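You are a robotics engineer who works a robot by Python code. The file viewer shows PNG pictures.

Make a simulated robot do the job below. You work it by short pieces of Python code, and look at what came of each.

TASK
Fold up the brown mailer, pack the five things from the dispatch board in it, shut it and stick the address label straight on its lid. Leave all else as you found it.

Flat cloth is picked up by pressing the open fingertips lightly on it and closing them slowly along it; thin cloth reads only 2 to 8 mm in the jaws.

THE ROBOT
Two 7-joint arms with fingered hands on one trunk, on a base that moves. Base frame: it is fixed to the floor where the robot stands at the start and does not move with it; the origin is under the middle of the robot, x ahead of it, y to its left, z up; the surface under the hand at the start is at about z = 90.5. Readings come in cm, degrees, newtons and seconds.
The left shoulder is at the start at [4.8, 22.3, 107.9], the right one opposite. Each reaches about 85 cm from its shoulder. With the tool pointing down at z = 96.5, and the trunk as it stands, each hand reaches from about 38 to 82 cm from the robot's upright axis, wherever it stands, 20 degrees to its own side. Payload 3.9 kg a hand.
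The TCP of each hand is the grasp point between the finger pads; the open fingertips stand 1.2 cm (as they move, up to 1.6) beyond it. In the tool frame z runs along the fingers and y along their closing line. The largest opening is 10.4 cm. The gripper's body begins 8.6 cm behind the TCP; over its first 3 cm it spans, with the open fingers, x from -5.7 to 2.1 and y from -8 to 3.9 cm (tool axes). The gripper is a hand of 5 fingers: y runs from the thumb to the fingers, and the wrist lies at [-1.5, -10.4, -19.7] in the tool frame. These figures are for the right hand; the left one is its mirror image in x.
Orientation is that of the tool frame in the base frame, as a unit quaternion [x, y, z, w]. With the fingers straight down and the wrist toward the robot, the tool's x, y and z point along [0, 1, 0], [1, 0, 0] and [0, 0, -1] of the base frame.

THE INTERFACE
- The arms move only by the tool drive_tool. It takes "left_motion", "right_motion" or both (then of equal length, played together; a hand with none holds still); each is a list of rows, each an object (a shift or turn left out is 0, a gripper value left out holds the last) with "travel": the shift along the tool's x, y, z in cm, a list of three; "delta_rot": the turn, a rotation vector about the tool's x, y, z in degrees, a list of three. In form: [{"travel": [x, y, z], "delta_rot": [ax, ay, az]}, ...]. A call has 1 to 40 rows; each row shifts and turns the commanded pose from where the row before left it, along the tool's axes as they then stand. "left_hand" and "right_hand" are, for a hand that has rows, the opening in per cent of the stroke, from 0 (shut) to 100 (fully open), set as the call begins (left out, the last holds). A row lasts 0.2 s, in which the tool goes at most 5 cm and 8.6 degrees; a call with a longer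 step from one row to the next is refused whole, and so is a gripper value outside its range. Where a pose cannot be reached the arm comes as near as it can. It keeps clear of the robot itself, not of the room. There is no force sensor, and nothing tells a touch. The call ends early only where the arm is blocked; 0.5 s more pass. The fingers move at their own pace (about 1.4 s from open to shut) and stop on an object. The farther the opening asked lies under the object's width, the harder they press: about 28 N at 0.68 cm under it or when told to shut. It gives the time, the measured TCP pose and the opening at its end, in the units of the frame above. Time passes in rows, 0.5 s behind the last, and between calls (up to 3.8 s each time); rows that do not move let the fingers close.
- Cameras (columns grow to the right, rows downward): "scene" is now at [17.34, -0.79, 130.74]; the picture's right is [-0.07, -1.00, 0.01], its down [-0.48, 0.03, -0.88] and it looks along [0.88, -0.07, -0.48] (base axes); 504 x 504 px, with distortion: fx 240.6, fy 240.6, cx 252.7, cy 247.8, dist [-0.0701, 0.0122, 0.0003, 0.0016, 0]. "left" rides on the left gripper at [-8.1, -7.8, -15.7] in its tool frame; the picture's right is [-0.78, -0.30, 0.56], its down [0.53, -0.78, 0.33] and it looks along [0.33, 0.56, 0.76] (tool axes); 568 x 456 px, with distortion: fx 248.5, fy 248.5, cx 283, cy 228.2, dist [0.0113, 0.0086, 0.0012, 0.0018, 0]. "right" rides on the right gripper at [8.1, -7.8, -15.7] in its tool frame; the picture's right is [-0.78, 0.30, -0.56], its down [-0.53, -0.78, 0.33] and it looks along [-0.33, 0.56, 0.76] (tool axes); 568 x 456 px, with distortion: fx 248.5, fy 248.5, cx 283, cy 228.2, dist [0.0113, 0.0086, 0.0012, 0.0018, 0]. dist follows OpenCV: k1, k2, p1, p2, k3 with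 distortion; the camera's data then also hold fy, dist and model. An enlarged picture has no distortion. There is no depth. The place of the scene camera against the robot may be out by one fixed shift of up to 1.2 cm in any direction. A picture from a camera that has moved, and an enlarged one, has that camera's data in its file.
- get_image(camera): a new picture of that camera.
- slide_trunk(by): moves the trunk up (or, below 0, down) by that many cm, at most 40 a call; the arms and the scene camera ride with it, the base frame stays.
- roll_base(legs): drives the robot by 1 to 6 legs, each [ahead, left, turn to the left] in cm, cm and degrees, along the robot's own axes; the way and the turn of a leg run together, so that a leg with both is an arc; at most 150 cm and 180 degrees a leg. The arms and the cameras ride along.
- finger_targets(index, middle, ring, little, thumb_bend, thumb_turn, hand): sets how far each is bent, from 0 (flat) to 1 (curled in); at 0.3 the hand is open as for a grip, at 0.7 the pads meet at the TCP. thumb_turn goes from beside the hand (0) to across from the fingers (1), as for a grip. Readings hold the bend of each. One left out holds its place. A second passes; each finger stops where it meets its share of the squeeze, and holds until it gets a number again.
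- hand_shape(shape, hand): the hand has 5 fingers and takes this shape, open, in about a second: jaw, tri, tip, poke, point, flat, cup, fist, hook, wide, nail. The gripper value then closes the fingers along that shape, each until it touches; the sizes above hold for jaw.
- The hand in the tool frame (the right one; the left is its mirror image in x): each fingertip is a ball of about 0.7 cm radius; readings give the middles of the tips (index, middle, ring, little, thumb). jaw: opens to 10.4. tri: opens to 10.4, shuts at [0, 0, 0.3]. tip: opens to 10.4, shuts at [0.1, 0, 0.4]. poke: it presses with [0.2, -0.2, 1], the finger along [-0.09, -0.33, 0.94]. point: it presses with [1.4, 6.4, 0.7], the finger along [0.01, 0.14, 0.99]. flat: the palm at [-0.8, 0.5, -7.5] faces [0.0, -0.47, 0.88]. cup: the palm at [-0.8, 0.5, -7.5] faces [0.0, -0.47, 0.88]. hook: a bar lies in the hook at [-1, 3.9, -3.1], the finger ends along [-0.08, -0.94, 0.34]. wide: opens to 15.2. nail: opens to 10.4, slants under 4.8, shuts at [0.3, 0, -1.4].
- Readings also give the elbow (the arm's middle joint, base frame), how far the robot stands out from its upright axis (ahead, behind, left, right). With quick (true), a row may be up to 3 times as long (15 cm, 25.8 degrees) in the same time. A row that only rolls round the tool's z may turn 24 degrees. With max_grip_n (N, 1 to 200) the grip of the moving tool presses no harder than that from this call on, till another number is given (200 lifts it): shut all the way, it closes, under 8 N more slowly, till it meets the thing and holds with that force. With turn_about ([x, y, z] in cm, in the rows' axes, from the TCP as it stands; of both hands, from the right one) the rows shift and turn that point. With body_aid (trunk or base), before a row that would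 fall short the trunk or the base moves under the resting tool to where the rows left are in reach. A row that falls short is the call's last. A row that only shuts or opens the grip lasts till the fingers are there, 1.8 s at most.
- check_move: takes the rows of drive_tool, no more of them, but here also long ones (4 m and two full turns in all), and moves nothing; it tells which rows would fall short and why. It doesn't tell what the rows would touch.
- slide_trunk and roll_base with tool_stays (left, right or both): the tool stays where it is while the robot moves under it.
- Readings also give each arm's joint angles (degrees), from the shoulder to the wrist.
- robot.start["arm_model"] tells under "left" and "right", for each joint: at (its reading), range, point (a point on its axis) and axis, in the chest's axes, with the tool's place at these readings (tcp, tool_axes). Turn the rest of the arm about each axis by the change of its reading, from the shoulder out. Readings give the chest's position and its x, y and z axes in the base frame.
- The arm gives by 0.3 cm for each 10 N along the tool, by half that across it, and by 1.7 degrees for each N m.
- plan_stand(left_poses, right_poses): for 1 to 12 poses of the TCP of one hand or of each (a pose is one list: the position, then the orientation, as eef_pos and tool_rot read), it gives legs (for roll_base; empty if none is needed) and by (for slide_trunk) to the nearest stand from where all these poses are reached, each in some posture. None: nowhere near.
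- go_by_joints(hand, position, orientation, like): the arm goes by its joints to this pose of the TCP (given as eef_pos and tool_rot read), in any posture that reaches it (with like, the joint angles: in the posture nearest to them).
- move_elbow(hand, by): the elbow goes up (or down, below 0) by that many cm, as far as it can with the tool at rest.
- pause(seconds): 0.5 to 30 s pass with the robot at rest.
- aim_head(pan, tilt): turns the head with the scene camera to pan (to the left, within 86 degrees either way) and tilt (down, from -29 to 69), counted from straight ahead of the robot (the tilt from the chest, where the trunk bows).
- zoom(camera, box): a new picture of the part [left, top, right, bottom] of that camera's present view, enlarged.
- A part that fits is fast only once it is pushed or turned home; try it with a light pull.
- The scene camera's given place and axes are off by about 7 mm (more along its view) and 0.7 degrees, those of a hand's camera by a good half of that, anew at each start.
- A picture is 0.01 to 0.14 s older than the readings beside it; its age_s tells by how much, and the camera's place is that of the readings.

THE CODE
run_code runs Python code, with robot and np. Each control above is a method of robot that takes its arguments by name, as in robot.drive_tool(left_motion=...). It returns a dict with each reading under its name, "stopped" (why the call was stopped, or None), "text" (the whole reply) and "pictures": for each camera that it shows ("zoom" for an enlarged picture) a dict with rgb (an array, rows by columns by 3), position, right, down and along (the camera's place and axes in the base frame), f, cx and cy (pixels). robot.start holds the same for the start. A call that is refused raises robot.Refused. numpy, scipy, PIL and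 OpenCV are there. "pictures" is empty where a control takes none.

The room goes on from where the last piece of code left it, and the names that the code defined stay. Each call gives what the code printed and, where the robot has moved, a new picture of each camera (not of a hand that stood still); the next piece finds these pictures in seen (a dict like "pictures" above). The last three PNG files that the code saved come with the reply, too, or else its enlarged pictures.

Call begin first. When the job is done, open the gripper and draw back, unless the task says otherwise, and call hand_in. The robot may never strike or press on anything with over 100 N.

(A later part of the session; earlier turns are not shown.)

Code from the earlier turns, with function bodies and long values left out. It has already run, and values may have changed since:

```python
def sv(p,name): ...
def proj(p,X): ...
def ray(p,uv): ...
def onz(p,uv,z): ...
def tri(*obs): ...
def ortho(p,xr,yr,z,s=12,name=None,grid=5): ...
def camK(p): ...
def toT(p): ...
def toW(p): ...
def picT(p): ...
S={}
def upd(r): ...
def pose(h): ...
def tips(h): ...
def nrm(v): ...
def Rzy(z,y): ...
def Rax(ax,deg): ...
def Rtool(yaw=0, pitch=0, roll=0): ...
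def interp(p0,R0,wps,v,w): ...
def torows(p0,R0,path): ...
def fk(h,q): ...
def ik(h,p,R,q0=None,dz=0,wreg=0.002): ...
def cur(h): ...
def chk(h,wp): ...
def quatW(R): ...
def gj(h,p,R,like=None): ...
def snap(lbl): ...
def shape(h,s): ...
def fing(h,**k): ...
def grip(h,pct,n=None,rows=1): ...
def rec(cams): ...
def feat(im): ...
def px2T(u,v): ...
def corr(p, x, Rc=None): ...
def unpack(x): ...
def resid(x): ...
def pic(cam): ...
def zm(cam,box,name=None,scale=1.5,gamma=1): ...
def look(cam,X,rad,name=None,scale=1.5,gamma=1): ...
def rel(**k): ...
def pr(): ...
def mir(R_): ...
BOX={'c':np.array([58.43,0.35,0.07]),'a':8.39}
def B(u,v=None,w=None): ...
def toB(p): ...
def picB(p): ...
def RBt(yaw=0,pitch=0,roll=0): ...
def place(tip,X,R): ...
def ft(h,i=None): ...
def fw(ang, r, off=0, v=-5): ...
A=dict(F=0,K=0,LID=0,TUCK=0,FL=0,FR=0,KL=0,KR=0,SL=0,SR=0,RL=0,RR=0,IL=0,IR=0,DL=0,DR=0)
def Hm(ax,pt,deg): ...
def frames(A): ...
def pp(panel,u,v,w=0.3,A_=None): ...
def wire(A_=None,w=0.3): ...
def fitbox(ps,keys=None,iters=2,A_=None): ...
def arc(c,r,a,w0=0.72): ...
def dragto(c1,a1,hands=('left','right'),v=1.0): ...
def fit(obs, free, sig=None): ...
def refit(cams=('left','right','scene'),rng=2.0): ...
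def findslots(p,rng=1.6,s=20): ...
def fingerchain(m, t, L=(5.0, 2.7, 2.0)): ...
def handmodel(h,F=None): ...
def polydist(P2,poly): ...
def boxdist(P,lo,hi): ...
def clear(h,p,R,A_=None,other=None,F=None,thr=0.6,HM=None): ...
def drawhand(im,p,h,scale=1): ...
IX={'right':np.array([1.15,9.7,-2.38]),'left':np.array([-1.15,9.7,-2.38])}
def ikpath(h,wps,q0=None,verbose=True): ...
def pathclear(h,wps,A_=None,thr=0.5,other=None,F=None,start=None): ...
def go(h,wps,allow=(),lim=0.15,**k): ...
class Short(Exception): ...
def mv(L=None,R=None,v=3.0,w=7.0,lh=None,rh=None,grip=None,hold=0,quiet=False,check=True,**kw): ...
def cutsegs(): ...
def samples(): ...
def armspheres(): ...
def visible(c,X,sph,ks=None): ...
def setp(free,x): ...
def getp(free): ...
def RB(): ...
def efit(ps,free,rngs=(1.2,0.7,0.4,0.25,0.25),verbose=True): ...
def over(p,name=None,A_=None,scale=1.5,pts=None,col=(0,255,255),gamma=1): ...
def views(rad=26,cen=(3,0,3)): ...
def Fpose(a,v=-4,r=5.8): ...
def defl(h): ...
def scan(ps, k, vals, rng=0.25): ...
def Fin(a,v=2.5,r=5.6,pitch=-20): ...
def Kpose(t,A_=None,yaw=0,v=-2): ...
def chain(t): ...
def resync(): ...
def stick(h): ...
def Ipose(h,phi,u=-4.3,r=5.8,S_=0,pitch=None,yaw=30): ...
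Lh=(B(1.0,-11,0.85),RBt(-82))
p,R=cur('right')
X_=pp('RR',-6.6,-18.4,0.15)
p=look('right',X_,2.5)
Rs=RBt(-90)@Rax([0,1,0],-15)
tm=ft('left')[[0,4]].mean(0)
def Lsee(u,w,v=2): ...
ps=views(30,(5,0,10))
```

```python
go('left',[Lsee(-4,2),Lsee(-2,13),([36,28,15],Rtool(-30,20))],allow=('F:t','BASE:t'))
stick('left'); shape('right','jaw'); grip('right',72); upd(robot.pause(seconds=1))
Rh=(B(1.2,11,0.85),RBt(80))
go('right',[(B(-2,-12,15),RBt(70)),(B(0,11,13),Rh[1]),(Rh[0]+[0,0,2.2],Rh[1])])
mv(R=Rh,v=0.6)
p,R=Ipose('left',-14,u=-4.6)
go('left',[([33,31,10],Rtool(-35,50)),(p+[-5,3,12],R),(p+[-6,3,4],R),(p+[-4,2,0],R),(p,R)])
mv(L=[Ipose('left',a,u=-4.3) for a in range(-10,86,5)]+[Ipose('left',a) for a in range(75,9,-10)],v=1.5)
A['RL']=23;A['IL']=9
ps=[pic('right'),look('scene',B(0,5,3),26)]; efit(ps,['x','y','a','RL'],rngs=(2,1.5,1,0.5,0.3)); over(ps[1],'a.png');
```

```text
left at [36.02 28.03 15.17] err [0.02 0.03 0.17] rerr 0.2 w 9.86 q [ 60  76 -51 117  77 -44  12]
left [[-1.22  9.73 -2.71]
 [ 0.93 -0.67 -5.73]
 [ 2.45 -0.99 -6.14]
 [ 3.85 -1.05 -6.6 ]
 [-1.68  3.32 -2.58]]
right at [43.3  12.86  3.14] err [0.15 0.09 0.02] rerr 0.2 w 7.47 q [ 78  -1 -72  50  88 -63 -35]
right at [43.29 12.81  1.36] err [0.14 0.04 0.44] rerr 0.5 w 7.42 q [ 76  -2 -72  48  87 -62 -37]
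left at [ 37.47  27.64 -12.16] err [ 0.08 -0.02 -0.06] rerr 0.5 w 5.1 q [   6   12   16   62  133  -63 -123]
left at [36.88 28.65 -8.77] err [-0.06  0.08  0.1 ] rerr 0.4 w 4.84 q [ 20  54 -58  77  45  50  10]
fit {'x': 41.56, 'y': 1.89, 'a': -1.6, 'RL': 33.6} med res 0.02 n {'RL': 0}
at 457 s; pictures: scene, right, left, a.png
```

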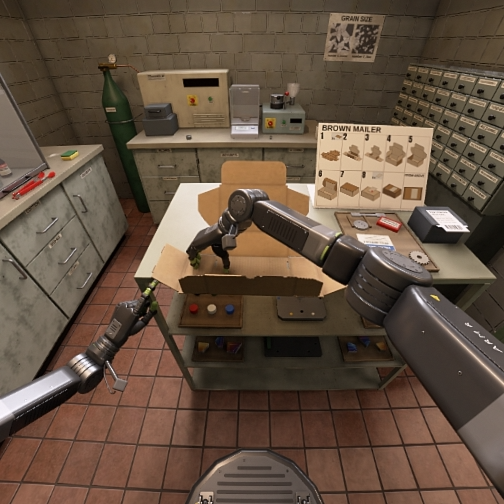

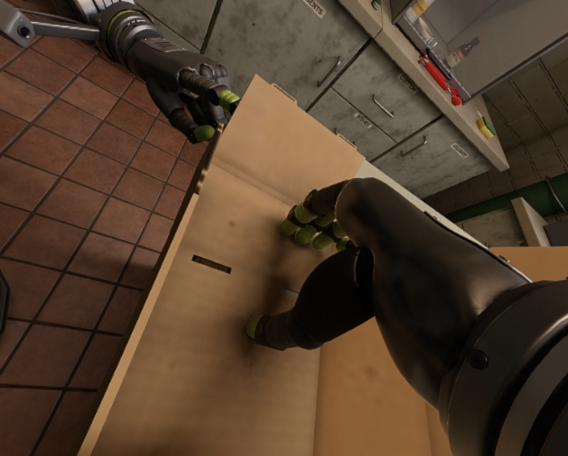

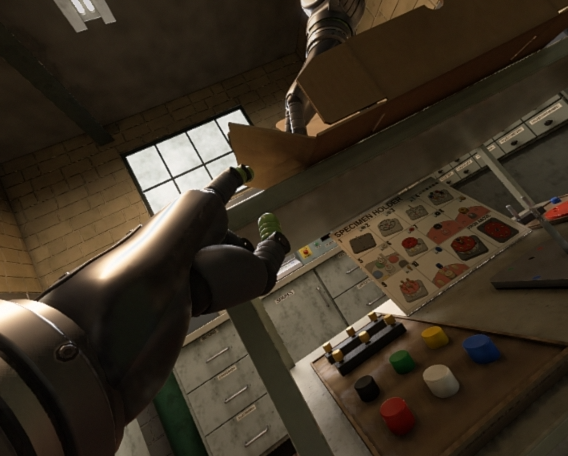

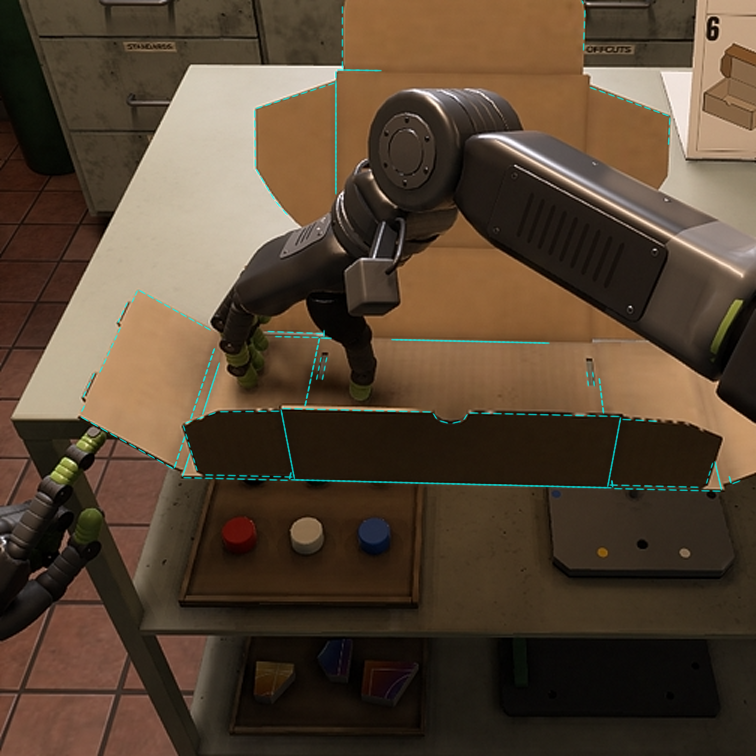

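```python
p,R=cur('left')
go('left',[(p+[-3,4,0],None),(p+[-4,5,14],RBt(-30,55)),([34,28,14],Rtool(-30,25))],allow=('IL',))
go('right',[(cur('right')[0]+[0,0,2],None),(B(0,8,14),None),(B(-6,-18,15),Rtool(40,15))],allow=('SL:t','BASE:t','table:t'))
stick('right')
ps=views(30,(5,0,10)); efit(ps,['x','y','a','K','LID','F','RL','RR'],rngs=(1,0.5,0.3))
sv_=dict(BOX); sv_['c']=BOX['c'].copy(); BOX['c'][:2]=[49,4]; BOX['a']=0
HMr=handmodel('right')
def minclear(h,p,R,A_,HM,skip=()):
    o=clear(h,p,R,A_,other=False,thr=3,HM=HM); o={k:v for k,v in o.items() if not any(k.startswith(s) for s in skip)}
    k=min(o,key=o.get) if o else None; return (o[k],k) if o else (3,None)
for K_ in (45,55,70,90,127):
    res=[]
    A_={'K':max(K_,49),'LID':8 if K_<=90 else -25}
    for yaw in (90,100,110,120,130):
        for pitch in (0,10,20,30,40):
            for roll in (-30,0,30):
                R=RBt(yaw,pitch,roll); p,R=place(IX['right'],pp('K',6.95+6.0,-8.3,-0.78,{'K':K_}),R)
                res.append((minclear('right',p,R,A_,HMr,('K:t0',)),yaw,pitch,roll))
    res.sort(key=lambda t:-t[0][0]+0.01*t[1]); print(K_,res[:5])
BOX.update(sv_)
```

```text
left at [34.07 27.82 14.05] err [ 0.07 -0.18  0.05] rerr 0.3 w 4.87 q [ 24  72 -15 123  71 -45  10]
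  near: {'BASE:t4': 0.4}
right at [ 34.97 -16.03  15.15] err [-0.1  -0.09  0.08] rerr 0.3 w 7.76 q [ 72  61 -60 118  74 -55  16]
right [[ 1.17  9.82 -2.75]
 [-0.99 -0.69 -5.74]
 [-2.55 -1.05 -6.24]
 [-3.68 -1.01 -6.61]
 [ 1.83  3.17 -2.59]]
fit {'x': 41.71, 'y': 1.9, 'a': -1.7, 'K': 47.5, 'LID': 9.3, 'F': 88.9, 'RL': 32.2, 'RR': 23.9} med res 0.03 n {'K': 0, 'LID': 0, 'F': 90, 'RL': 0, 'RR': 0}
45 [((-0.2, 'K:f0'), 90, 10, -30), ((-0.3, 'K:f0'), 90, 20, -30), ((-0.3, 'table:f2'), 90, 20, 30), ((0.1, 'LID:f0'), 130, 0, 30), ((-0.6, 'DR:f3'), 90, 0, -30)]
55 [((-0.0, 'K:f0'), 90, 20, -30), ((-0.2, 'K:f0'), 100, 20, -30), ((-0.4, 'table:t4'), 90, 30, -30), ((-0.4, 'K:f0'), 100, 30, -30), ((-0.1, 'LID:t0'), 130, 0, 30)]
70 [((0.2, 'LID:t0'), 130, 0, 30), ((-0.2, 'LID:f0'), 100, 30, 0), ((-0.2, 'KR:t4'), 100, 30, 30), ((-0.4, 'LID:t0'), 90, 20, -30), ((-0.5, 'LID:t0'), 90, 10, -30)]
90 [((0.2, 'KR:f1'), 90, 30, 30), ((0.6, 'LID:t0'), 130, 0, 30), ((0.2, 'LID:t0'), 100, 10, 0), ((0.2, 'LID:t0'), 100, 20, 0), ((0.2, 'LID:t0'), 100, 30, 0)]
127 [((0.5, 'KR:t4'), 100, 0, 0), ((0.5, 'card:wrist'), 100, 0, 30), ((0.6, 'LID:t0'), 110, 0, 0), ((0.6, 'LID:t0'), 110, 10, 0), ((0.6, 'LID:t0'), 120, 0, 0)]
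at 469 s; pictures: scene, right, left, 706_zoom.png
```

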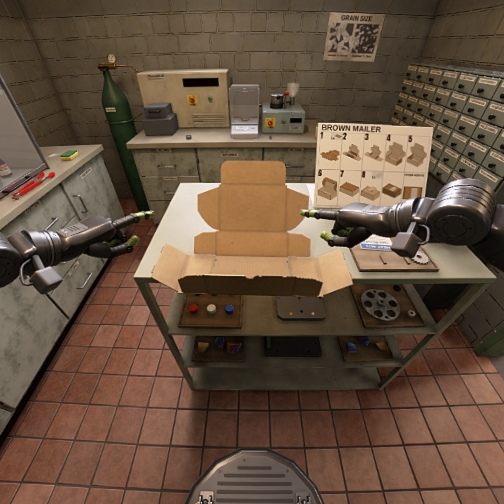

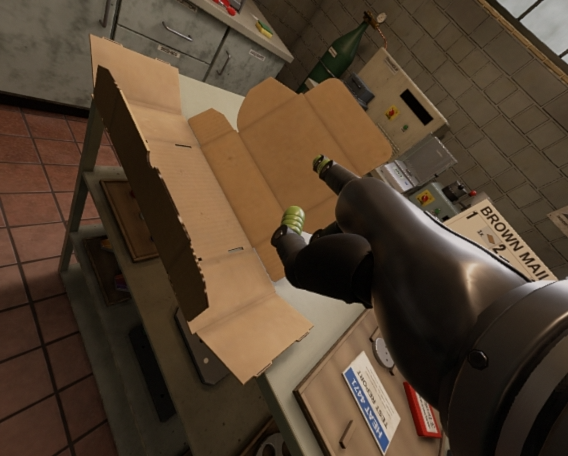

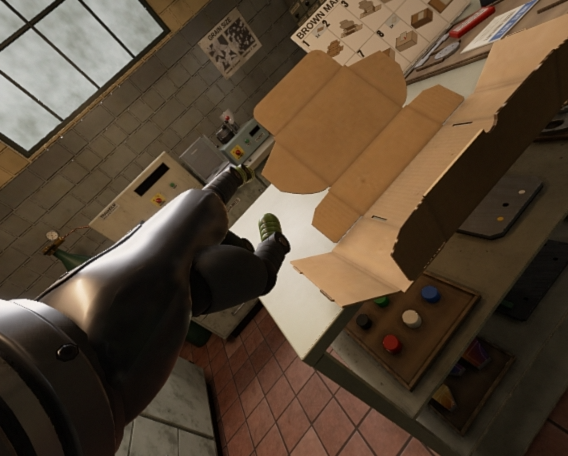

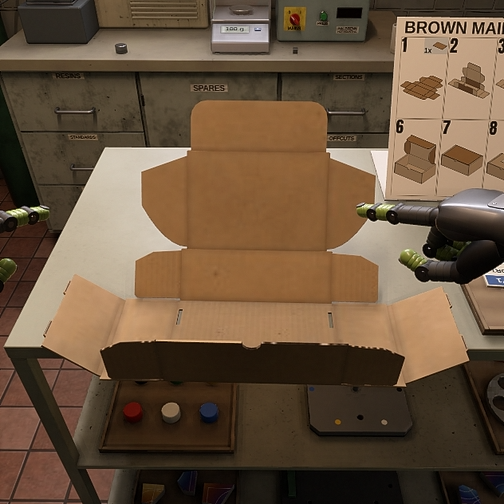

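```python
def Ppush(h,u,w=1.3):
    s=1 if h=='left' else -1
    return place(IX[h],B(u,s*8.5,w),RBt(-s*35,-5))
for h in('left','right'):
    W=[Ppush(h,-11,12),Ppush(h,-9.5,2),Ppush(h,-8.3)]
    print(pathclear(h,W)); ikpath(h,W)
print(clear('left',*Ppush('left',-7.8),other=Ppush('right',-7.8)))
```

```text
{}
left ik worst 0.0 qmin [ 40.  51. -45. 125.  54. -92.  21.] qmax [ 52.  52. -38. 132.  68. -77.  28.]
{'F:t0': 0.4}
right ik worst 0.0 qmin [ 64.  53. -75. 127.  52. -81.  41.] qmax [ 76.  54. -67. 134.  69. -68.  44.]
{'F:f0': 0.3, 'F:t0': 0.1}
at 469 s; pictures: none, as the robot has not moved
```

```python
mv(L=[Ppush('left',-11,12),Ppush('left',-9.5,2),Ppush('left',-8.3)],R=[Ppush('right',-11,12),Ppush('right',-9.5,2),Ppush('right',-8.3)])
mv(L=Ppush('left',-7.8),R=Ppush('right',-7.8),v=0.5,quiet=True)
dragto([49,2.5],0,v=0.6)
mv(L=[Ppush('left',-10,2),Ppush('left',-11,13)],R=[Ppush('right',-10,2),Ppush('right',-11,13)])
ps=views(30,(5,0,10)); efit(ps,['x','y','a','K','LID','F','RL','RR'],rngs=(1.5,1,0.5,0.3)); over(ps[2],'a.png');
```

```text
left at [26.43 17.53 -0.17] err [ 0.    0.08 -0.01] rerr 0.1 w 4.87 q [ 40  51 -44 126  54 -78  21]
right at [ 25.53 -13.     0.03] err [-0.02 -0.26  0.19] rerr 0.1 w 5.28 q [ 65  54 -76 128  53 -68  41]
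left at [33.87 17.87  0.02] err [0.1  0.26 0.18] rerr 0.2 w 4.9 q [ 46  44 -45 111  55 -78  14]
right at [ 33.72 -12.72  -0.2 ] err [-0.05 -0.12 -0.04] rerr 0.2 w 5.06 q [ 68  47 -74 110  60 -65  28]
left at [30.86 17.6  11.65] err [ 0.29 -0.01  0.11] rerr 0.2 w 4.9 q [ 58  45 -39 118  66 -93  21]
right at [ 30.54 -12.63  11.4 ] err [-0.03 -0.03 -0.14] rerr 0.1 w 5.06 q [ 79  49 -68 119  72 -78  32]
fit {'x': 49.14, 'y': 2.03, 'a': -0.1, 'K': 47.1, 'LID': 7.4, 'F': 89.3, 'RL': 32.1, 'RR': 27.3} med res 0.01 n {'K': 0, 'LID': 0, 'F': 90, 'RL': 0, 'RR': 0}
at 478 s; pictures: scene, right, left, a.png
```

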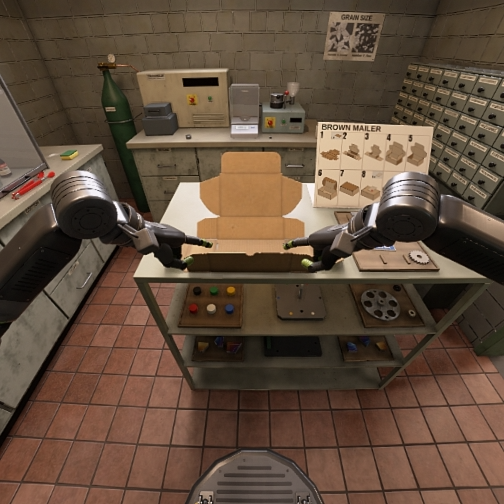

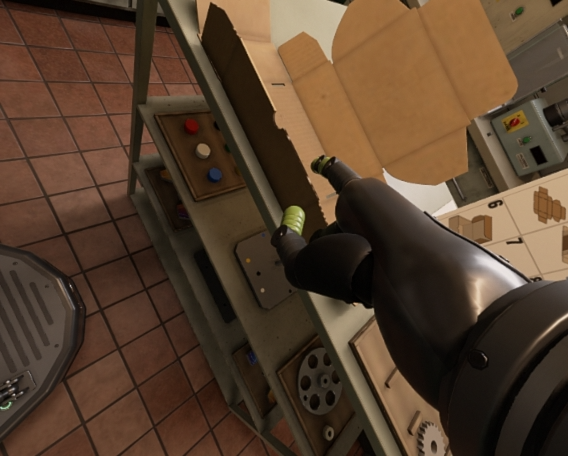

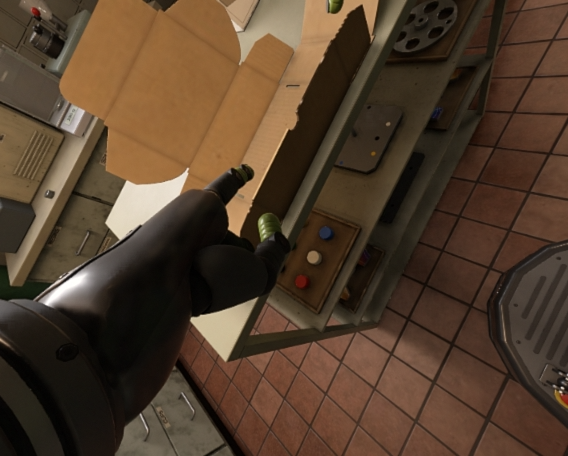

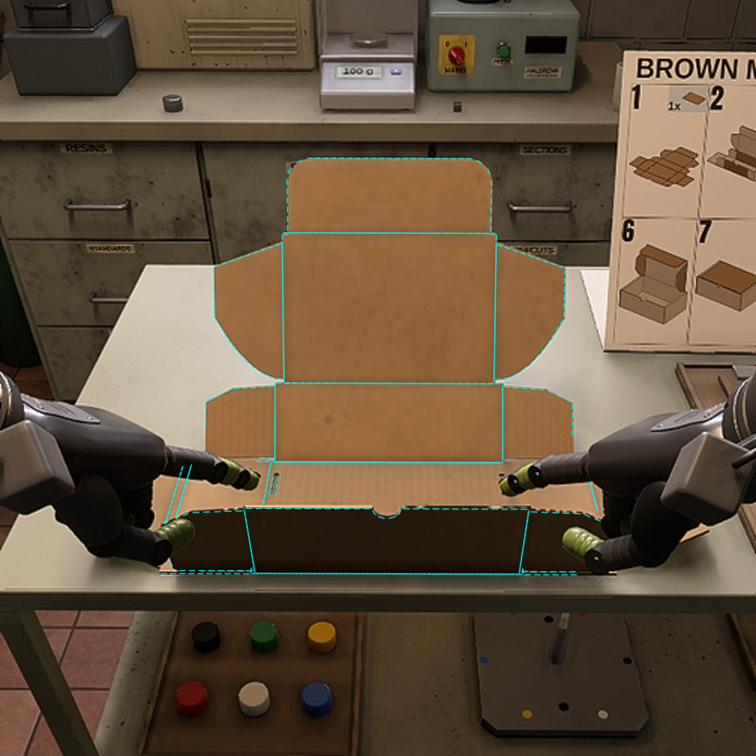

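```python
mv(L=([34,27,14],Rtool(-45,10)),R=([34,-18,14],Rtool(45,5)))
upd(robot.roll_base(legs=[[14,0,0]])); resync()
shape('right','jaw'); grip('right',95); upd(robot.pause(seconds=1))
ps=views(30,(5,0,10)); efit(ps,['x','y','a','K','LID','F'],rngs=(1,0.5,0.3))
HMr=handmodel('right'); HMl=handmodel('left')
for u0 in(-4.0,-3.4):
  for lean in(0,-6):
    Rh=place([0,0,0],B(u0,3,0.9),Rax([0,1,0],lean)@RBt(90))
    for lid in range(10,-50,-2):
        o={k:v for k,v in clear('right',*Rh,{'K':126,'LID':lid},other=False,thr=0.0,HM=HMr).items() if k[0] in 'LTDK'}
        if not o: break
        last=o
    print(u0,lean,lid,last,{k:v for k,v in clear('right',*Rh,other=False,HM=HMr).items() if k[0]=='F'})
def Kpush(K_,r,yaw,pitch,roll,v=7.6):
    return place(IX['left'],pp('K',6.95+r,v,-0.78,{'K':K_}),mir(Rtool(yaw,pitch,roll)))
for K_,r in ((45,6.3),(45,8),(60,6.3),(75,6),(90,5.8),(127,5.8)):
    res=[]; A_={'K':max(K_,47),'LID':8 if K_<=90 else -25}
    for yaw in (95,105,115):
        for pitch in (10,20,30,40):
            for roll in (-30,-15,0,15):
                res.append((minclear('left',*Kpush(K_,r,yaw,pitch,roll),A_,HMl,('K:t0','LID:t0')),yaw,pitch,roll))
    res.sort(key=lambda t:-t[0][0]+0.005*t[1]); print(K_,r,res[:4])
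```

```text
left at [34.08 27.08 14.13] err [0.08 0.08 0.13] rerr 0.2 w 4.9 q [ 45  60 -23 110  85 -73 -10]
right at [ 33.97 -18.    13.83] err [-0.03  0.   -0.17] rerr 0.4 w 5.06 q [ 76  60 -63 113  84 -64   6]
fit {'x': 49.18, 'y': 2.01, 'a': -0.2, 'K': 45.7, 'LID': 9.2, 'F': 89.3} med res 0.03 n {'K': 0, 'LID': 0, 'F': 90}
-4.0 0 -36 {'TUCK:wrist': -0.1} {}
-4.0 -6 -28 {'TUCK:wrist': -0.3} {'F:f0': 0.4}
-3.4 0 -38 {'TUCK:wrist': -0.1} {}
-3.4 -6 -30 {'TUCK:wrist': -0.2} {}
45 6.3 [((-0.1, 'LID:f0'), 115, 20, 15), ((-0.4, 'DL:f0'), 105, 20, 15), ((-0.4, 'LID:f0'), 115, 10, 15), ((-0.6, 'K:f0'), 95, 20, -15)]
45 8 [((0.1, 'LID:f0'), 105, 30, 15), ((0.1, 'LID:f0'), 115, 20, 15), ((0.1, 'table:f2'), 115, 30, 15), ((0.0, 'LID:f0'), 115, 30, 0)]
60 6.3 [((0.1, 'LID:f0'), 115, 20, 15), ((0.1, 'table:f2'), 115, 30, 15), ((0.0, 'LID:f0'), 105, 30, 15), ((-0.1, 'LID:f0'), 105, 20, 15)]
75 6 [((0.6, 'K:f0'), 115, 30, 15), ((0.5, 'LID:f0'), 115, 20, 15), ((0.4, 'K:f0'), 105, 30, 15), ((0.4, 'LID:f0'), 115, 10, 15)]
90 5.8 [((0.9, 'K:f0'), 115, 10, 15), ((0.9, 'K:f0'), 115, 20, 15), ((0.9, 'table:f2'), 115, 30, 15), ((0.7, 'K:f0'), 105, 10, 15)]
127 5.8 [((1.2, 'KL:t4'), 115, 10, 0), ((1.1, 'KL:t4'), 115, 10, 15), ((0.9, 'LID:f0'), 115, 10, -15), ((0.8, 'KL:t4'), 115, 20, -15)]
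at 486 s; pictures: scene, right, left, 734_zoom.png
```

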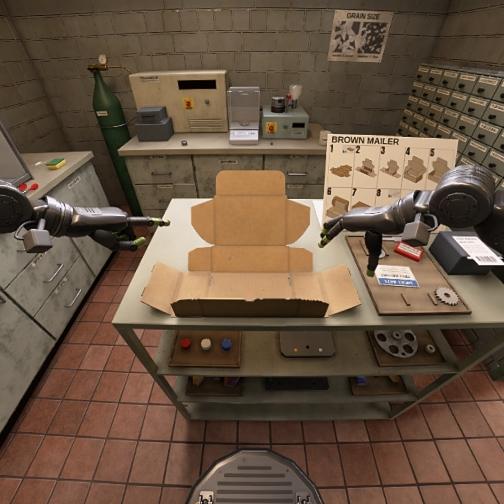

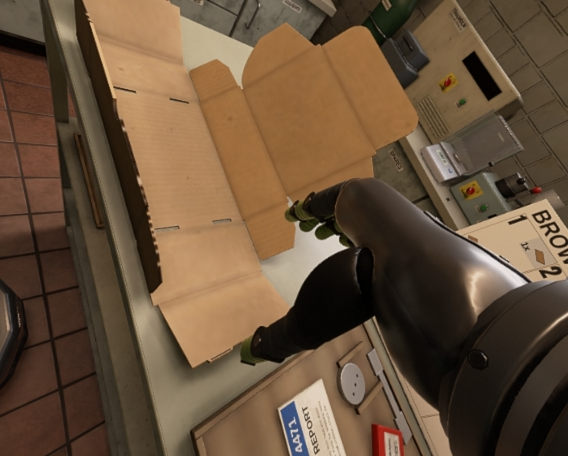

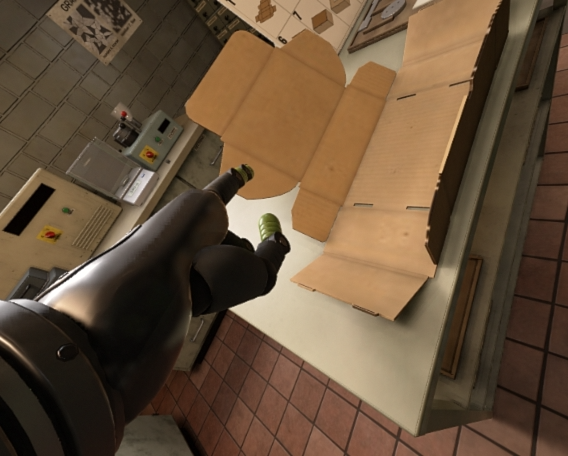

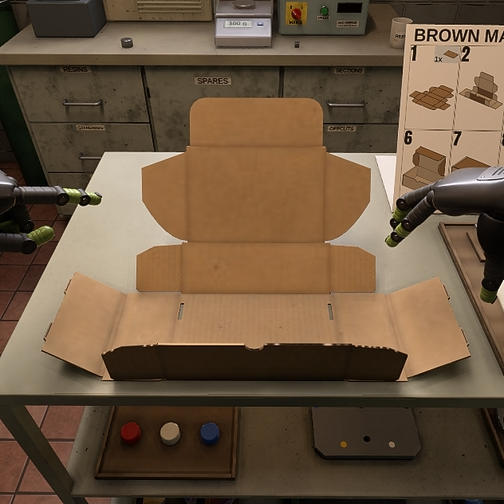

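```python
shape('left','flat'); upd(robot.pause(seconds=1.5)); print(ft('left'))
HMl=handmodel('left')
def Rdn(d,n):
    d=nrm(d); n=np.asarray(n,float); n=nrm(n-d*(n@d)); dt=nrm([0,0.72,0.69]); nt=nrm([0,-0.69,0.72])
    return np.stack([d,n,np.cross(d,n)],1)@np.stack([dt,nt,np.cross(dt,nt)],1).T
def hug(psi,sig,rho):
    ps_,sg,rh=np.radians([psi,sig,rho])
    return RB()@Rdn([-np.sin(ps_)*np.cos(sg),-np.cos(ps_)*np.cos(sg),-np.sin(sg)],[-np.cos(rh),0,-np.sin(rh)])
FI=ft('left',0)
def Kpush(K_,r,psi,sig,rho,v=7.3):
    return place(FI,pp('K',6.95+r,v,-0.78,{'K':K_}),hug(psi,sig,rho))
for K_,r in ((45,7.5),(45,9),(60,7),(75,6.3),(90,6.1),(110,6.1),(127,6.1)):
    res=[]; A_={'K':max(K_,46),'LID':9 if K_<=90 else -20}
    for psi in (5,15,25):
        for sig in (10,20,30):
            for rho in (0,20,40,60):
                res.append((minclear('left',*Kpush(K_,r,psi,sig,rho),A_,HMl,('K:t0','LID:t0','K:t1')),psi,sig,rho))
    res.sort(key=lambda t:-min(t[0][0],0.6)+0.005*t[1]+0.003*t[3]); print(K_,r,res[:4])
for a in ((15,20,20),(25,20,20),(15,20,40),(5,10,40)): print(a,ik('left',*Kpush(60,7,*a),[60,50,-50,80,100,-60,-40]),ik('left',*Kpush(127,6,*a),[60,50,-50,80,100,-60,-40]))
```

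```text
[[-1.26  9.6  -2.46]
 [ 0.94 10.61 -1.94]
 [ 3.32  9.8  -2.46]
 [ 5.49  7.51 -3.59]
 [-4.15  5.63 -4.74]]
45 7.5 [((0.1, 'LID:f0'), 15, 20, 60), ((-0.0, 'DL:th'), 25, 30, 60), ((-0.1, 'table:t3'), 25, 30, 40), ((-0.1, 'KL:t4'), 25, 10, 60)]
45 9 [((0.3, 'DL:th'), 15, 20, 40), ((0.2, 'KL:th'), 5, 10, 60), ((-0.0, 'table:t3'), 5, 10, 40), ((0.1, 'DL:t4'), 15, 20, 60)]
60 7 [((0.3, 'table:t3'), 15, 20, 40), ((0.3, 'LID:f0'), 15, 20, 60), ((0.1, 'DL:f0'), 5, 20, 40), ((0.1, 'DL:palm'), 15, 30, 60)]
75 6.3 [((0.7, 'table:t3'), 5, 20, 40), ((0.5, 'K:f0'), 5, 20, 60), ((0.4, 'DL:t4'), 15, 30, 60), ((0.3, 'DL:f0'), 5, 30, 60)]
90 6.1 [((0.7, 'DL:t4'), 5, 20, 60), ((0.4, 'DL:th'), 5, 30, 60), ((0.3, 'DL:t4'), 5, 10, 40), ((0.1, 'K:t2'), 25, 20, 0)]
110 6.1 [((0.5, 'DL:t4'), 5, 20, 60), ((0.3, 'DL:th'), 5, 30, 60), ((0.1, 'DL:t4'), 5, 20, 40), ((0.0, 'DL:th'), 5, 30, 40)]
127 6.1 [((0.3, 'K:t2'), 25, 30, 40), ((0.1, 'table:t3'), 25, 20, 40), ((0.0, 'DL:t4'), 25, 30, 60), ((-0.1, 'DL:t4'), 25, 20, 60)]
(15, 20, 20) (array([  74.96,   12.99,  -48.19,    7.32,  109.44, -110.94,  -36.34]), np.float64(3.183336090668077)) (array([  62.42,   27.68,  -52.23,   42.67,  122.2 , -103.98,  -21.89]), np.float64(0.001584358324738544))
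(25, 20, 20) (array([  78.4 ,   12.73,  -85.31,    7.41,  141.33, -114.  ,  -39.69]), np.float64(6.495161559672108)) (array([  78.4 ,   15.79, -108.13,   14.48,  163.  , -114.  ,  -41.72]), np.float64(0.724721144873066))
(15, 20, 40) (array([  75.33,   12.66,  -49.67,    7.31,  108.34, -107.27,  -58.16]), np.float64(3.9810552321328707)) (array([  64.23,   24.3 ,  -50.69,   36.13,  116.44, -104.24,  -45.73]), np.float64(0.0024870739498300577))
(5, 10, 40) (array([  69.8 ,   13.8 ,  -41.87,    7.34,  113.46, -103.34,  -59.84]), np.float64(1.9619568108301306)) (array([ 53.23,  30.2 , -45.7 ,  48.94, 125.46, -92.7 , -44.66]), np.float64(0.0013161464914790385))
at 488 s; pictures: scene, left
```

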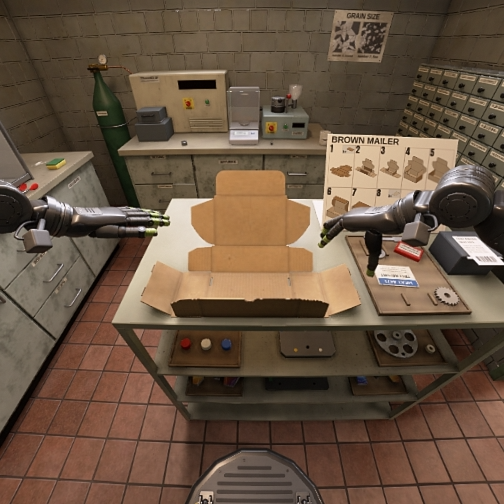

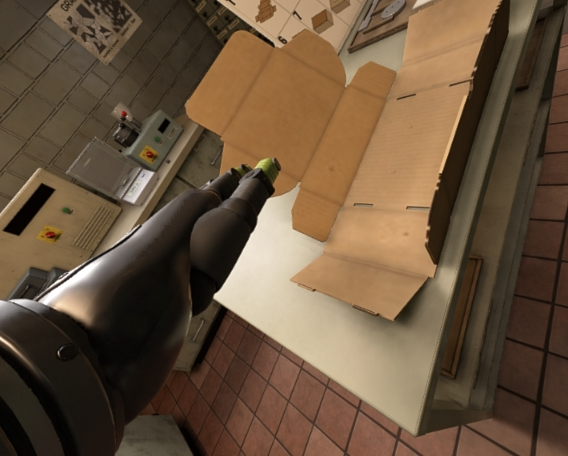

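```python
fing('left',index=0.2,middle=0.2,ring=0.15,little=0.0,thumb_bend=0.4,thumb_turn=0.0); upd(robot.pause(seconds=1.5)); print(ft('left'))
HMl=handmodel('left'); FI=ft('left',0)
for K_,r in ((45,7.5),(60,6.5),(75,6.3),(90,6.1),(127,6.1)):
    res=[]; A_={'K':max(K_,46),'LID':9 if K_<=90 else -20}
    for psi in (-15,-5,5):
        for sig in (5,15,25):
            for rho in (0,20,40):
                res.append((minclear('left',*Kpush(K_,r,psi,sig,rho),A_,HMl,('K:t0','LID:t0','K:t1')),psi,sig,rho))
    res.sort(key=lambda t:-min(t[0][0],0.6)+0.005*t[1]+0.003*t[3]); print(K_,r,res[:4])
for a in ((-5,15,20),(5,15,20),(-15,15,20)): print(a,ik('left',*Kpush(45,7.5,*a),[60,50,-50,80,100,-60,-40]),ik('left',*Kpush(127,6,*a),[60,50,-50,80,100,-60,-40]))
```

```text
[[ -0.69   7.31  -0.4 ]
 [  1.11   7.63  -0.01]
 [  3.09   8.09  -0.94]
 [  5.49   7.51  -3.59]
 [-10.5   -1.57  -7.8 ]]
45 7.5 [((0.5, 'LID:f0'), 5, 5, 40), ((-0.2, 'DL:f0'), -5, 15, 20), ((-0.2, 'DL:f0'), -5, 5, 40), ((-0.3, 'table:t3'), 5, 15, 20)]
60 6.5 [((0.6, 'K:f0'), 5, 5, 40), ((0.5, 'DL:palm'), 5, 25, 20), ((0.4, 'table:t3'), -5, 15, 20), ((0.5, 'LID:f0'), 5, 15, 40)]
75 6.3 [((0.6, 'table:t3'), -5, 25, 0), ((0.9, 'K:f0'), -5, 15, 20), ((0.7, 'DL:palm'), -5, 25, 20), ((0.9, 'table:t3'), 5, 15, 20)]
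90 6.1 [((0.7, 'table:t3'), 5, 25, 0), ((0.6, 'IL:palm'), -5, 15, 20), ((1.0, 'DL:th'), -5, 25, 20), ((0.5, 'DL:palm'), -15, 25, 20)]
127 6.1 [((0.9, 'DL:palm'), -15, 25, 40), ((1.0, 'DL:th'), -5, 25, 40), ((0.7, 'IL:palm'), 5, 15, 40), ((0.5, 'DL:t4'), 5, 25, 40)]
(-5, 15, 20) (array([ 71.57,  13.46, -40.78,   7.72, 113.22, -97.14, -35.31]), np.float64(0.2153422013869642)) (array([ 51.68,  38.56, -49.04,  66.27, 129.03, -77.58, -14.94]), np.float64(0.0004242972887681265))
(5, 15, 20) (array([  73.16,   12.97,  -44.51,    7.31,  113.78, -102.51,  -35.85]), np.float64(3.6317042984947783)) (array([ 58.29,  30.04, -49.12,  48.96, 126.43, -93.5 , -20.14]), np.float64(0.0011550706729046298))
(-15, 15, 20) (array([ 56.99,  28.79, -45.56,  48.13, 122.87, -75.5 , -18.87]), np.float64(0.0010158575317662734)) (array([ 45.97,  45.26, -48.68,  80.17, 128.51, -61.93, -10.99]), np.float64(0.00027172947194345265))
at 491 s; pictures: scene, left
```

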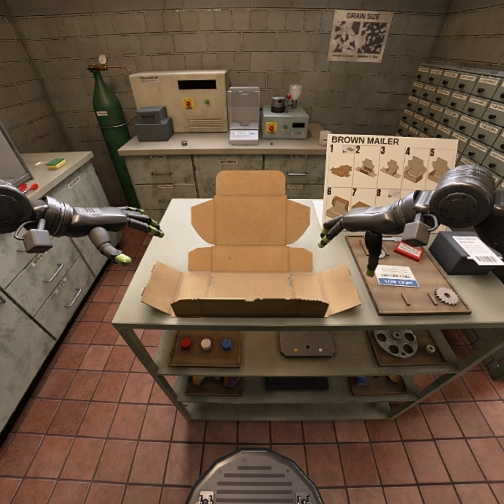

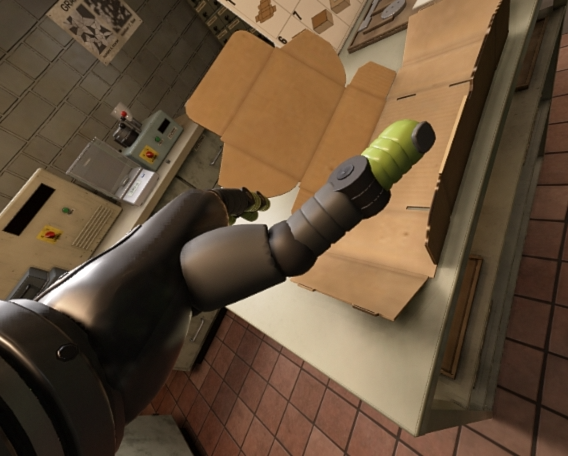

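```python
mv(L=([44,32,22],None),R=([43,-18,22],None),quiet=True)
upd(robot.roll_base(legs=[[4,6,0]])); upd(robot.slide_trunk(by=-8)); resync(); print(toT(S['chest position']),pose('left')[0],pose('right')[0])
ps=views(30,(5,0,10)); efit(ps,['x','y','a','K','LID','F'],rngs=(1,0.5,0.3))
def Kp(K_):
    g=lambda a: np.interp(K_,[45,70,127],a)
    return Kpush(K_,g([7.3,6.3,6.0]),g([5,0,-5]),g([7,16,23]),g([40,25,35]))
Rh=(B(-2.8,3,0.95),Rax([0,1,0],-13)@RBt(90))
print(toB(Rh[0]+ft('right')@Rh[1].T))
for K_ in (40,46,55,70,90,110,127):
    A_={'K':max(K_,46),'LID':9 if K_<=90 else 9-(K_-90)*0.8}
    print(K_,clear('left',*Kp(K_),A_,other=Rh,thr=0.4),{k:v for k,v in clear('right',*Rh,A_,other=False).items() if k[0] in 'LTDKF'})
p,R=Kp(40)
WL=[([56,34,14],hug(-25,25,60)),(p+[1,16,4],R),(p+[1,10,0],R),(p,R)]
print(pathclear('left',WL)); ikpath('left',interp(*cur('left'),[(np.array(a,float),b) for a,b in WL],5,15)+[Kp(k) for k in range(45,128,10)]); ikpath('right',[Rh]);
```

```text
[ 5.06  7.   20.42] [48.06 38.46 14.08] [ 47.02 -11.89  14.18]
fit {'x': 49.21, 'y': 2.05, 'a': -0.1, 'K': 43.9, 'LID': 11.7, 'F': 89.3} med res 0.02 n {'K': 0, 'LID': 0, 'F': 77}
[[-3.27  8.6   0.4 ]
 [-1.62  8.74  0.81]
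 [-0.18  8.66  1.58]
 [ 1.03  8.3   3.57]
 [-2.76 -2.67  0.79]]
40 {} {}
46 {'K:t0': 0.1, 'LID:f0': 0.3, 'LID:t0': 0.1} {}
55 {'K:t0': 0.1, 'LID:t0': 0.2} {}
70 {'K:t0': 0.1} {}
90 {'K:t0': 0.1} {}
110 {'K:t0': 0.1, 'K:t1': 0.3} {}
127 {'K:t0': 0.1, 'K:t1': -0.1, 'HAND:t0-t3': 2.0} {'LID:f3': 0.3, 'LID:palm': 0.3, 'LID:wrist': 0.0, 'TUCK:wrist': -0.9}
{'table:t3': 0.5}
left ik worst 0.81 qmin [  58.   21.  -92.    7.  101. -114.  -55.] qmax [ 91.  58. -15.  99. 158. -52. -11.]
right ik worst 0.0 qmin [ 69.  33. -58. 118.  75. -76. -19.] qmax [ 69.  33. -58. 118.  75. -76. -19.]
at 497 s; pictures: scene, right, left, 752_zoom.png
```

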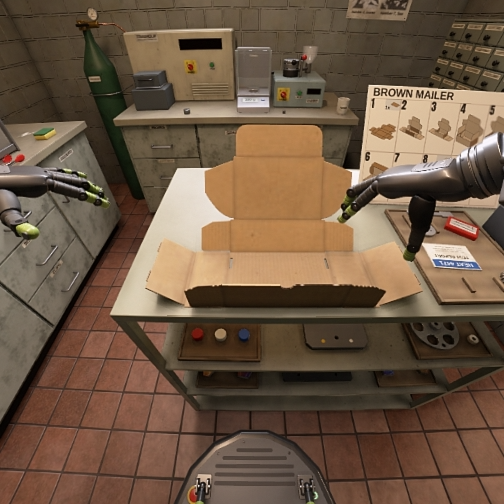

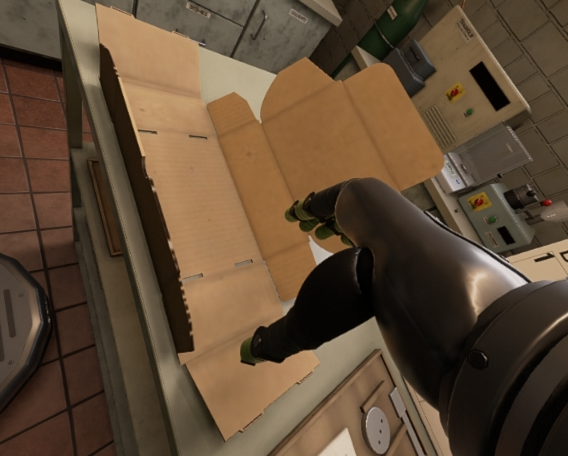

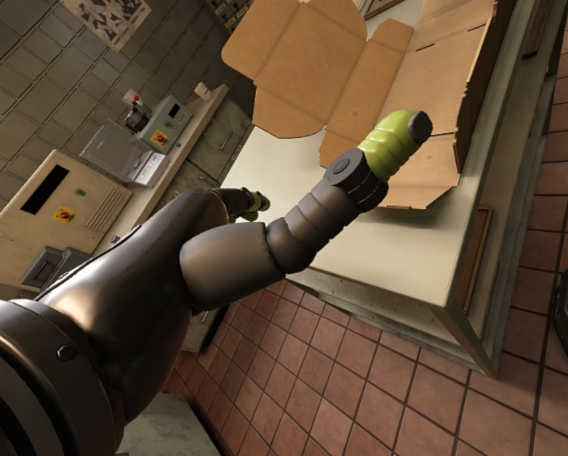

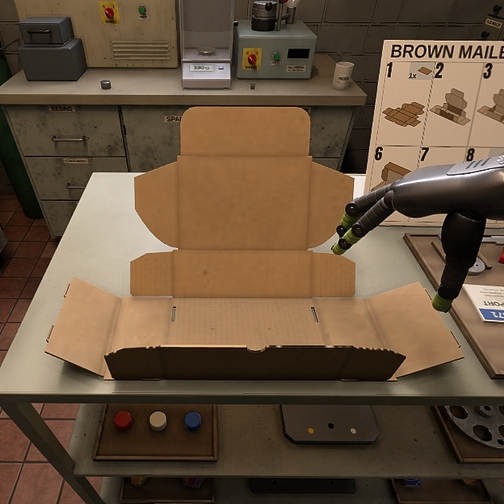

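```python
Rr_=Rax([1,0,0],2)@Rax([0,1,0],-13)@RBt(90)
tw=ft('right')[[0,4]].mean(0); Rh=place(tw,B(-2.9,3,0.62),Rr_); print(toB(Rh[0]+ft('right')@Rh[1].T))
p,R=Kp(39)
WL=[([54,34,12],hug(-25,20,50)),(p+[0,14,2],hug(-15,10,40)),(p+[0.5,7,0],hug(-3,7,40)),(p,R)]
print(pathclear('left',WL)); ikpath('left',interp(*cur('left'),[(np.array(a,float),b) for a,b in WL],5,15)+[Kp(k) for k in range(45,128,10)])
go('right',[(B(-3,-5,14),Rh[1]),(Rh[0]+[0,0,10],Rh[1]),(Rh[0]+[0,0,2],Rh[1])])
mv(R=Rh,v=0.6)
go('left',WL)
over(pic('left'),'a.png',pts=tips('left'));
```

```text
[[-3.15  8.64  0.62]
 [-1.5   8.76  1.03]
 [-0.07  8.66  1.8 ]
 [ 1.15  8.23  3.78]
 [-2.65 -2.64  0.62]]
{'table:t3': 0.4}
left ik worst 0.0 qmin [ 51.  16. -29.  41. 102. -97. -35.] qmax [ 65.  63. -11. 104. 112. -83.   8.]
right at [46.32  5.13  3.05] err [-0.22  0.05  0.01] rerr 0.3 w 9.45 q [ 69  32 -54 118  77 -78 -18]
right at [46.53  5.29  1.27] err [-0.01  0.2   0.23] rerr 0.5 w 9.46 q [ 67  32 -55 118  75 -76 -19]
  near: {'table:t3': 0.4}
left at [59.31 15.17  0.86] err [0.06 0.1  0.07] rerr 0.3 w 13.71 q [ 64  16 -27  44 109 -98 -33]
at 505 s; pictures: scene, right, left, a.png
```

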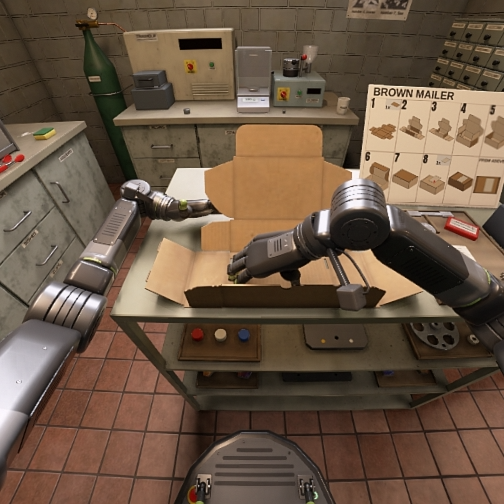

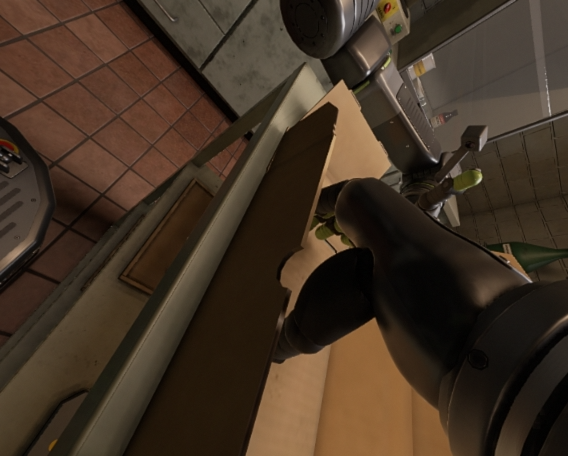

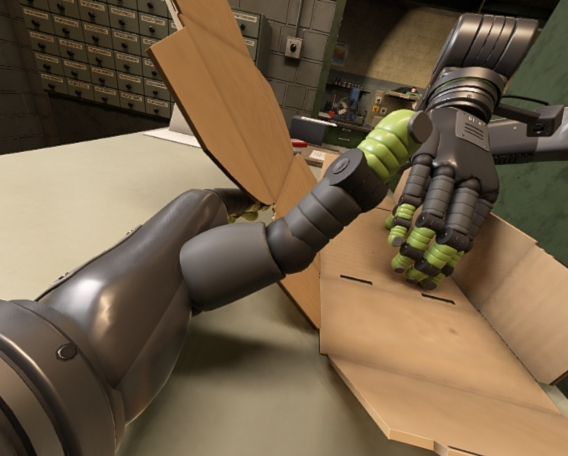

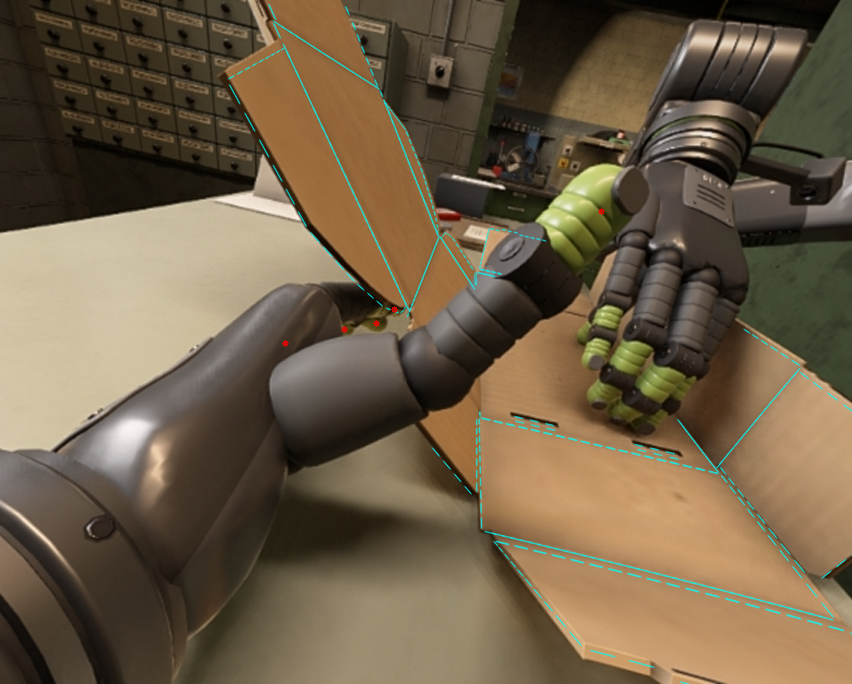

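```python
mv(R=(Rh[0]-[0,0,0.15],None),v=0.3,quiet=True)
mv(L=[Kp(k) for k in range(44,106,4)],v=1.2)
A.update(K=100,LID=6); ps=views(30,(5,0,10)); efit(ps,['x','y','a','K','LID'],rngs=(1.5,1,0.5,0.3)); over(ps[0],'a.png'); over(ps[2],'b.png'); print(ft('left')[:2])
```

```text
left at [51.03 14.97  5.07] err [-0.01  0.02  0.04] rerr 0.4 w 13.93 q [ 53  31 -29  88 107 -84   6]
fit {'x': 49.25, 'y': 2.06, 'a': 0.2, 'K': 94.1, 'LID': 14.4} med res 0.02 n {'K': 0, 'LID': 0}
[[-0.8   8.1  -0.96]
 [ 1.12  7.69 -0.04]]
at 512 s; pictures: scene, left, a.png, b.png
```

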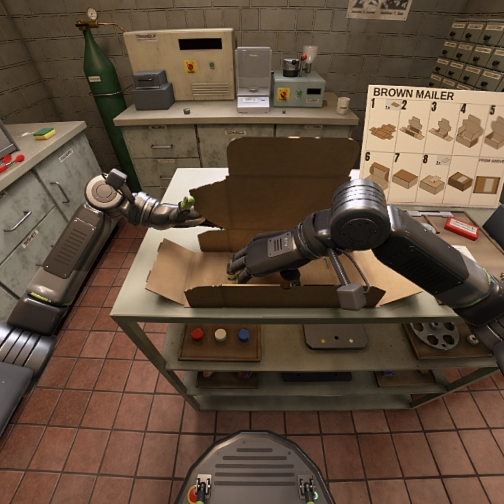

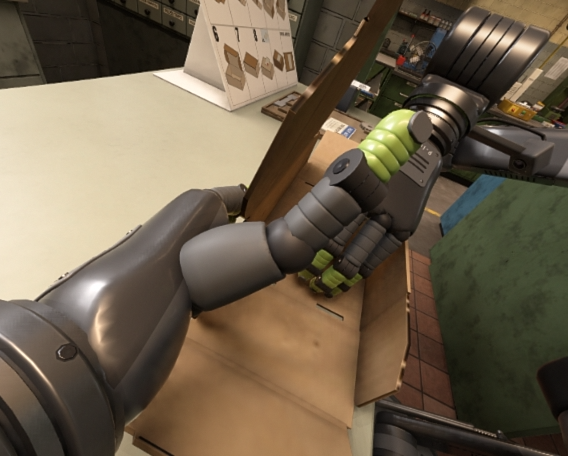

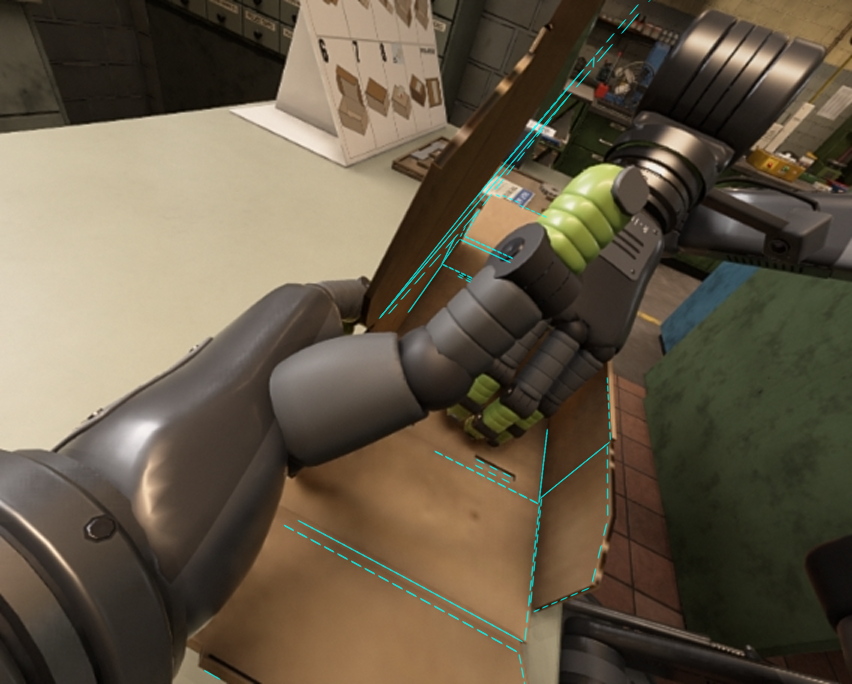

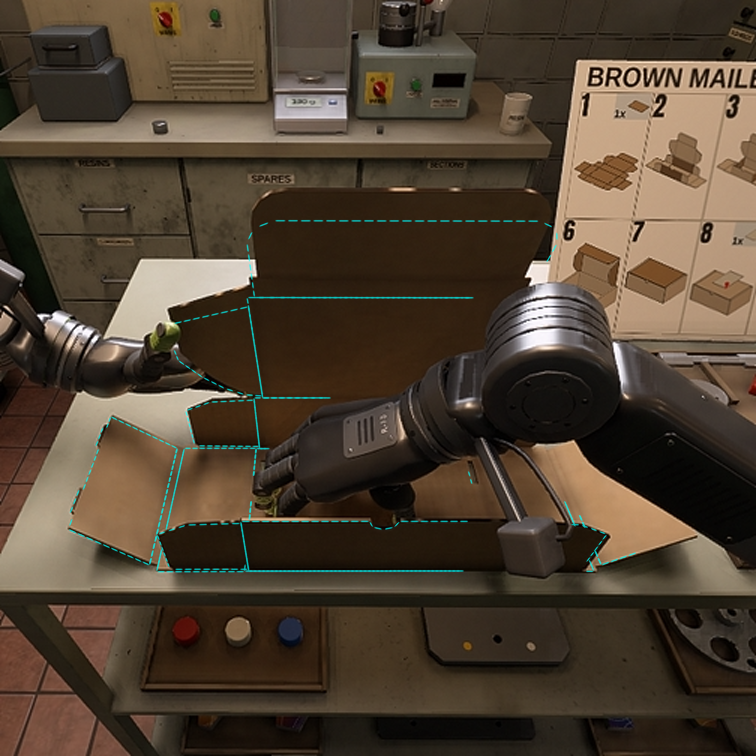

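```python
A['LID']=6; efit(ps,['K','LID'],rngs=(1,0.5,0.3))
def Kp(K_):
    g=lambda a: np.interp(K_,[45,70,127,150],a)
    return Kpush(K_,g([7.3,6.3,6.0,6.0]),g([5,0,-5,-5]),g([7,16,23,28]),g([40,25,35,48]))
for k in(127,140,148): print(k,clear('left',*Kp(k),{'K':k-16,'LID':106-(k-16)},thr=0.3))
mv(L=[Kp(k) for k in range(108,129,4)],v=1.2)
A.update(K=112,LID=-5); ps=views(30,(5,0,10)); efit(ps,['x','y','a','K','LID'],rngs=(1.5,1,0.5,0.3)); over(ps[0],'a.png'); over(ps[2],'b.png'); print(ft('left')[:3])
```

```text
fit {'K': 94.6, 'LID': 5.6} med res 0.02 n {'K': 0, 'LID': 0}
127 {'K:f1': 0.1, 'K:t0': -0.7, 'K:t1': -0.7, 'K:t2': 0.0, 'LID:t0': 0.2}
140 {'K:f1': 0.1, 'K:t0': -0.7, 'K:t1': -0.7, 'K:t2': -0.3, 'HAND:t0-t3': 1.5}
148 {'K:f1': 0.0, 'K:t0': -0.7, 'K:t1': -0.7, 'K:t2': -0.5, 'HAND:t0-t3': 0.9}
left at [48.85 14.98  4.57] err [ 0.15 -0.03  0.4 ] rerr 1.2 w 14.24 q [ 50  34 -29  97 104 -81   8]
fit {'x': 49.14, 'y': 2.1, 'a': 0.0, 'K': 111.6, 'LID': -1.3} med res 0.03 n {'K': 0, 'LID': 0}
[[-0.46  8.67 -1.53]
 [ 1.3   8.16 -0.22]
 [ 2.96  8.01 -0.95]]
at 516 s; pictures: scene, left, a.png, b.png
```

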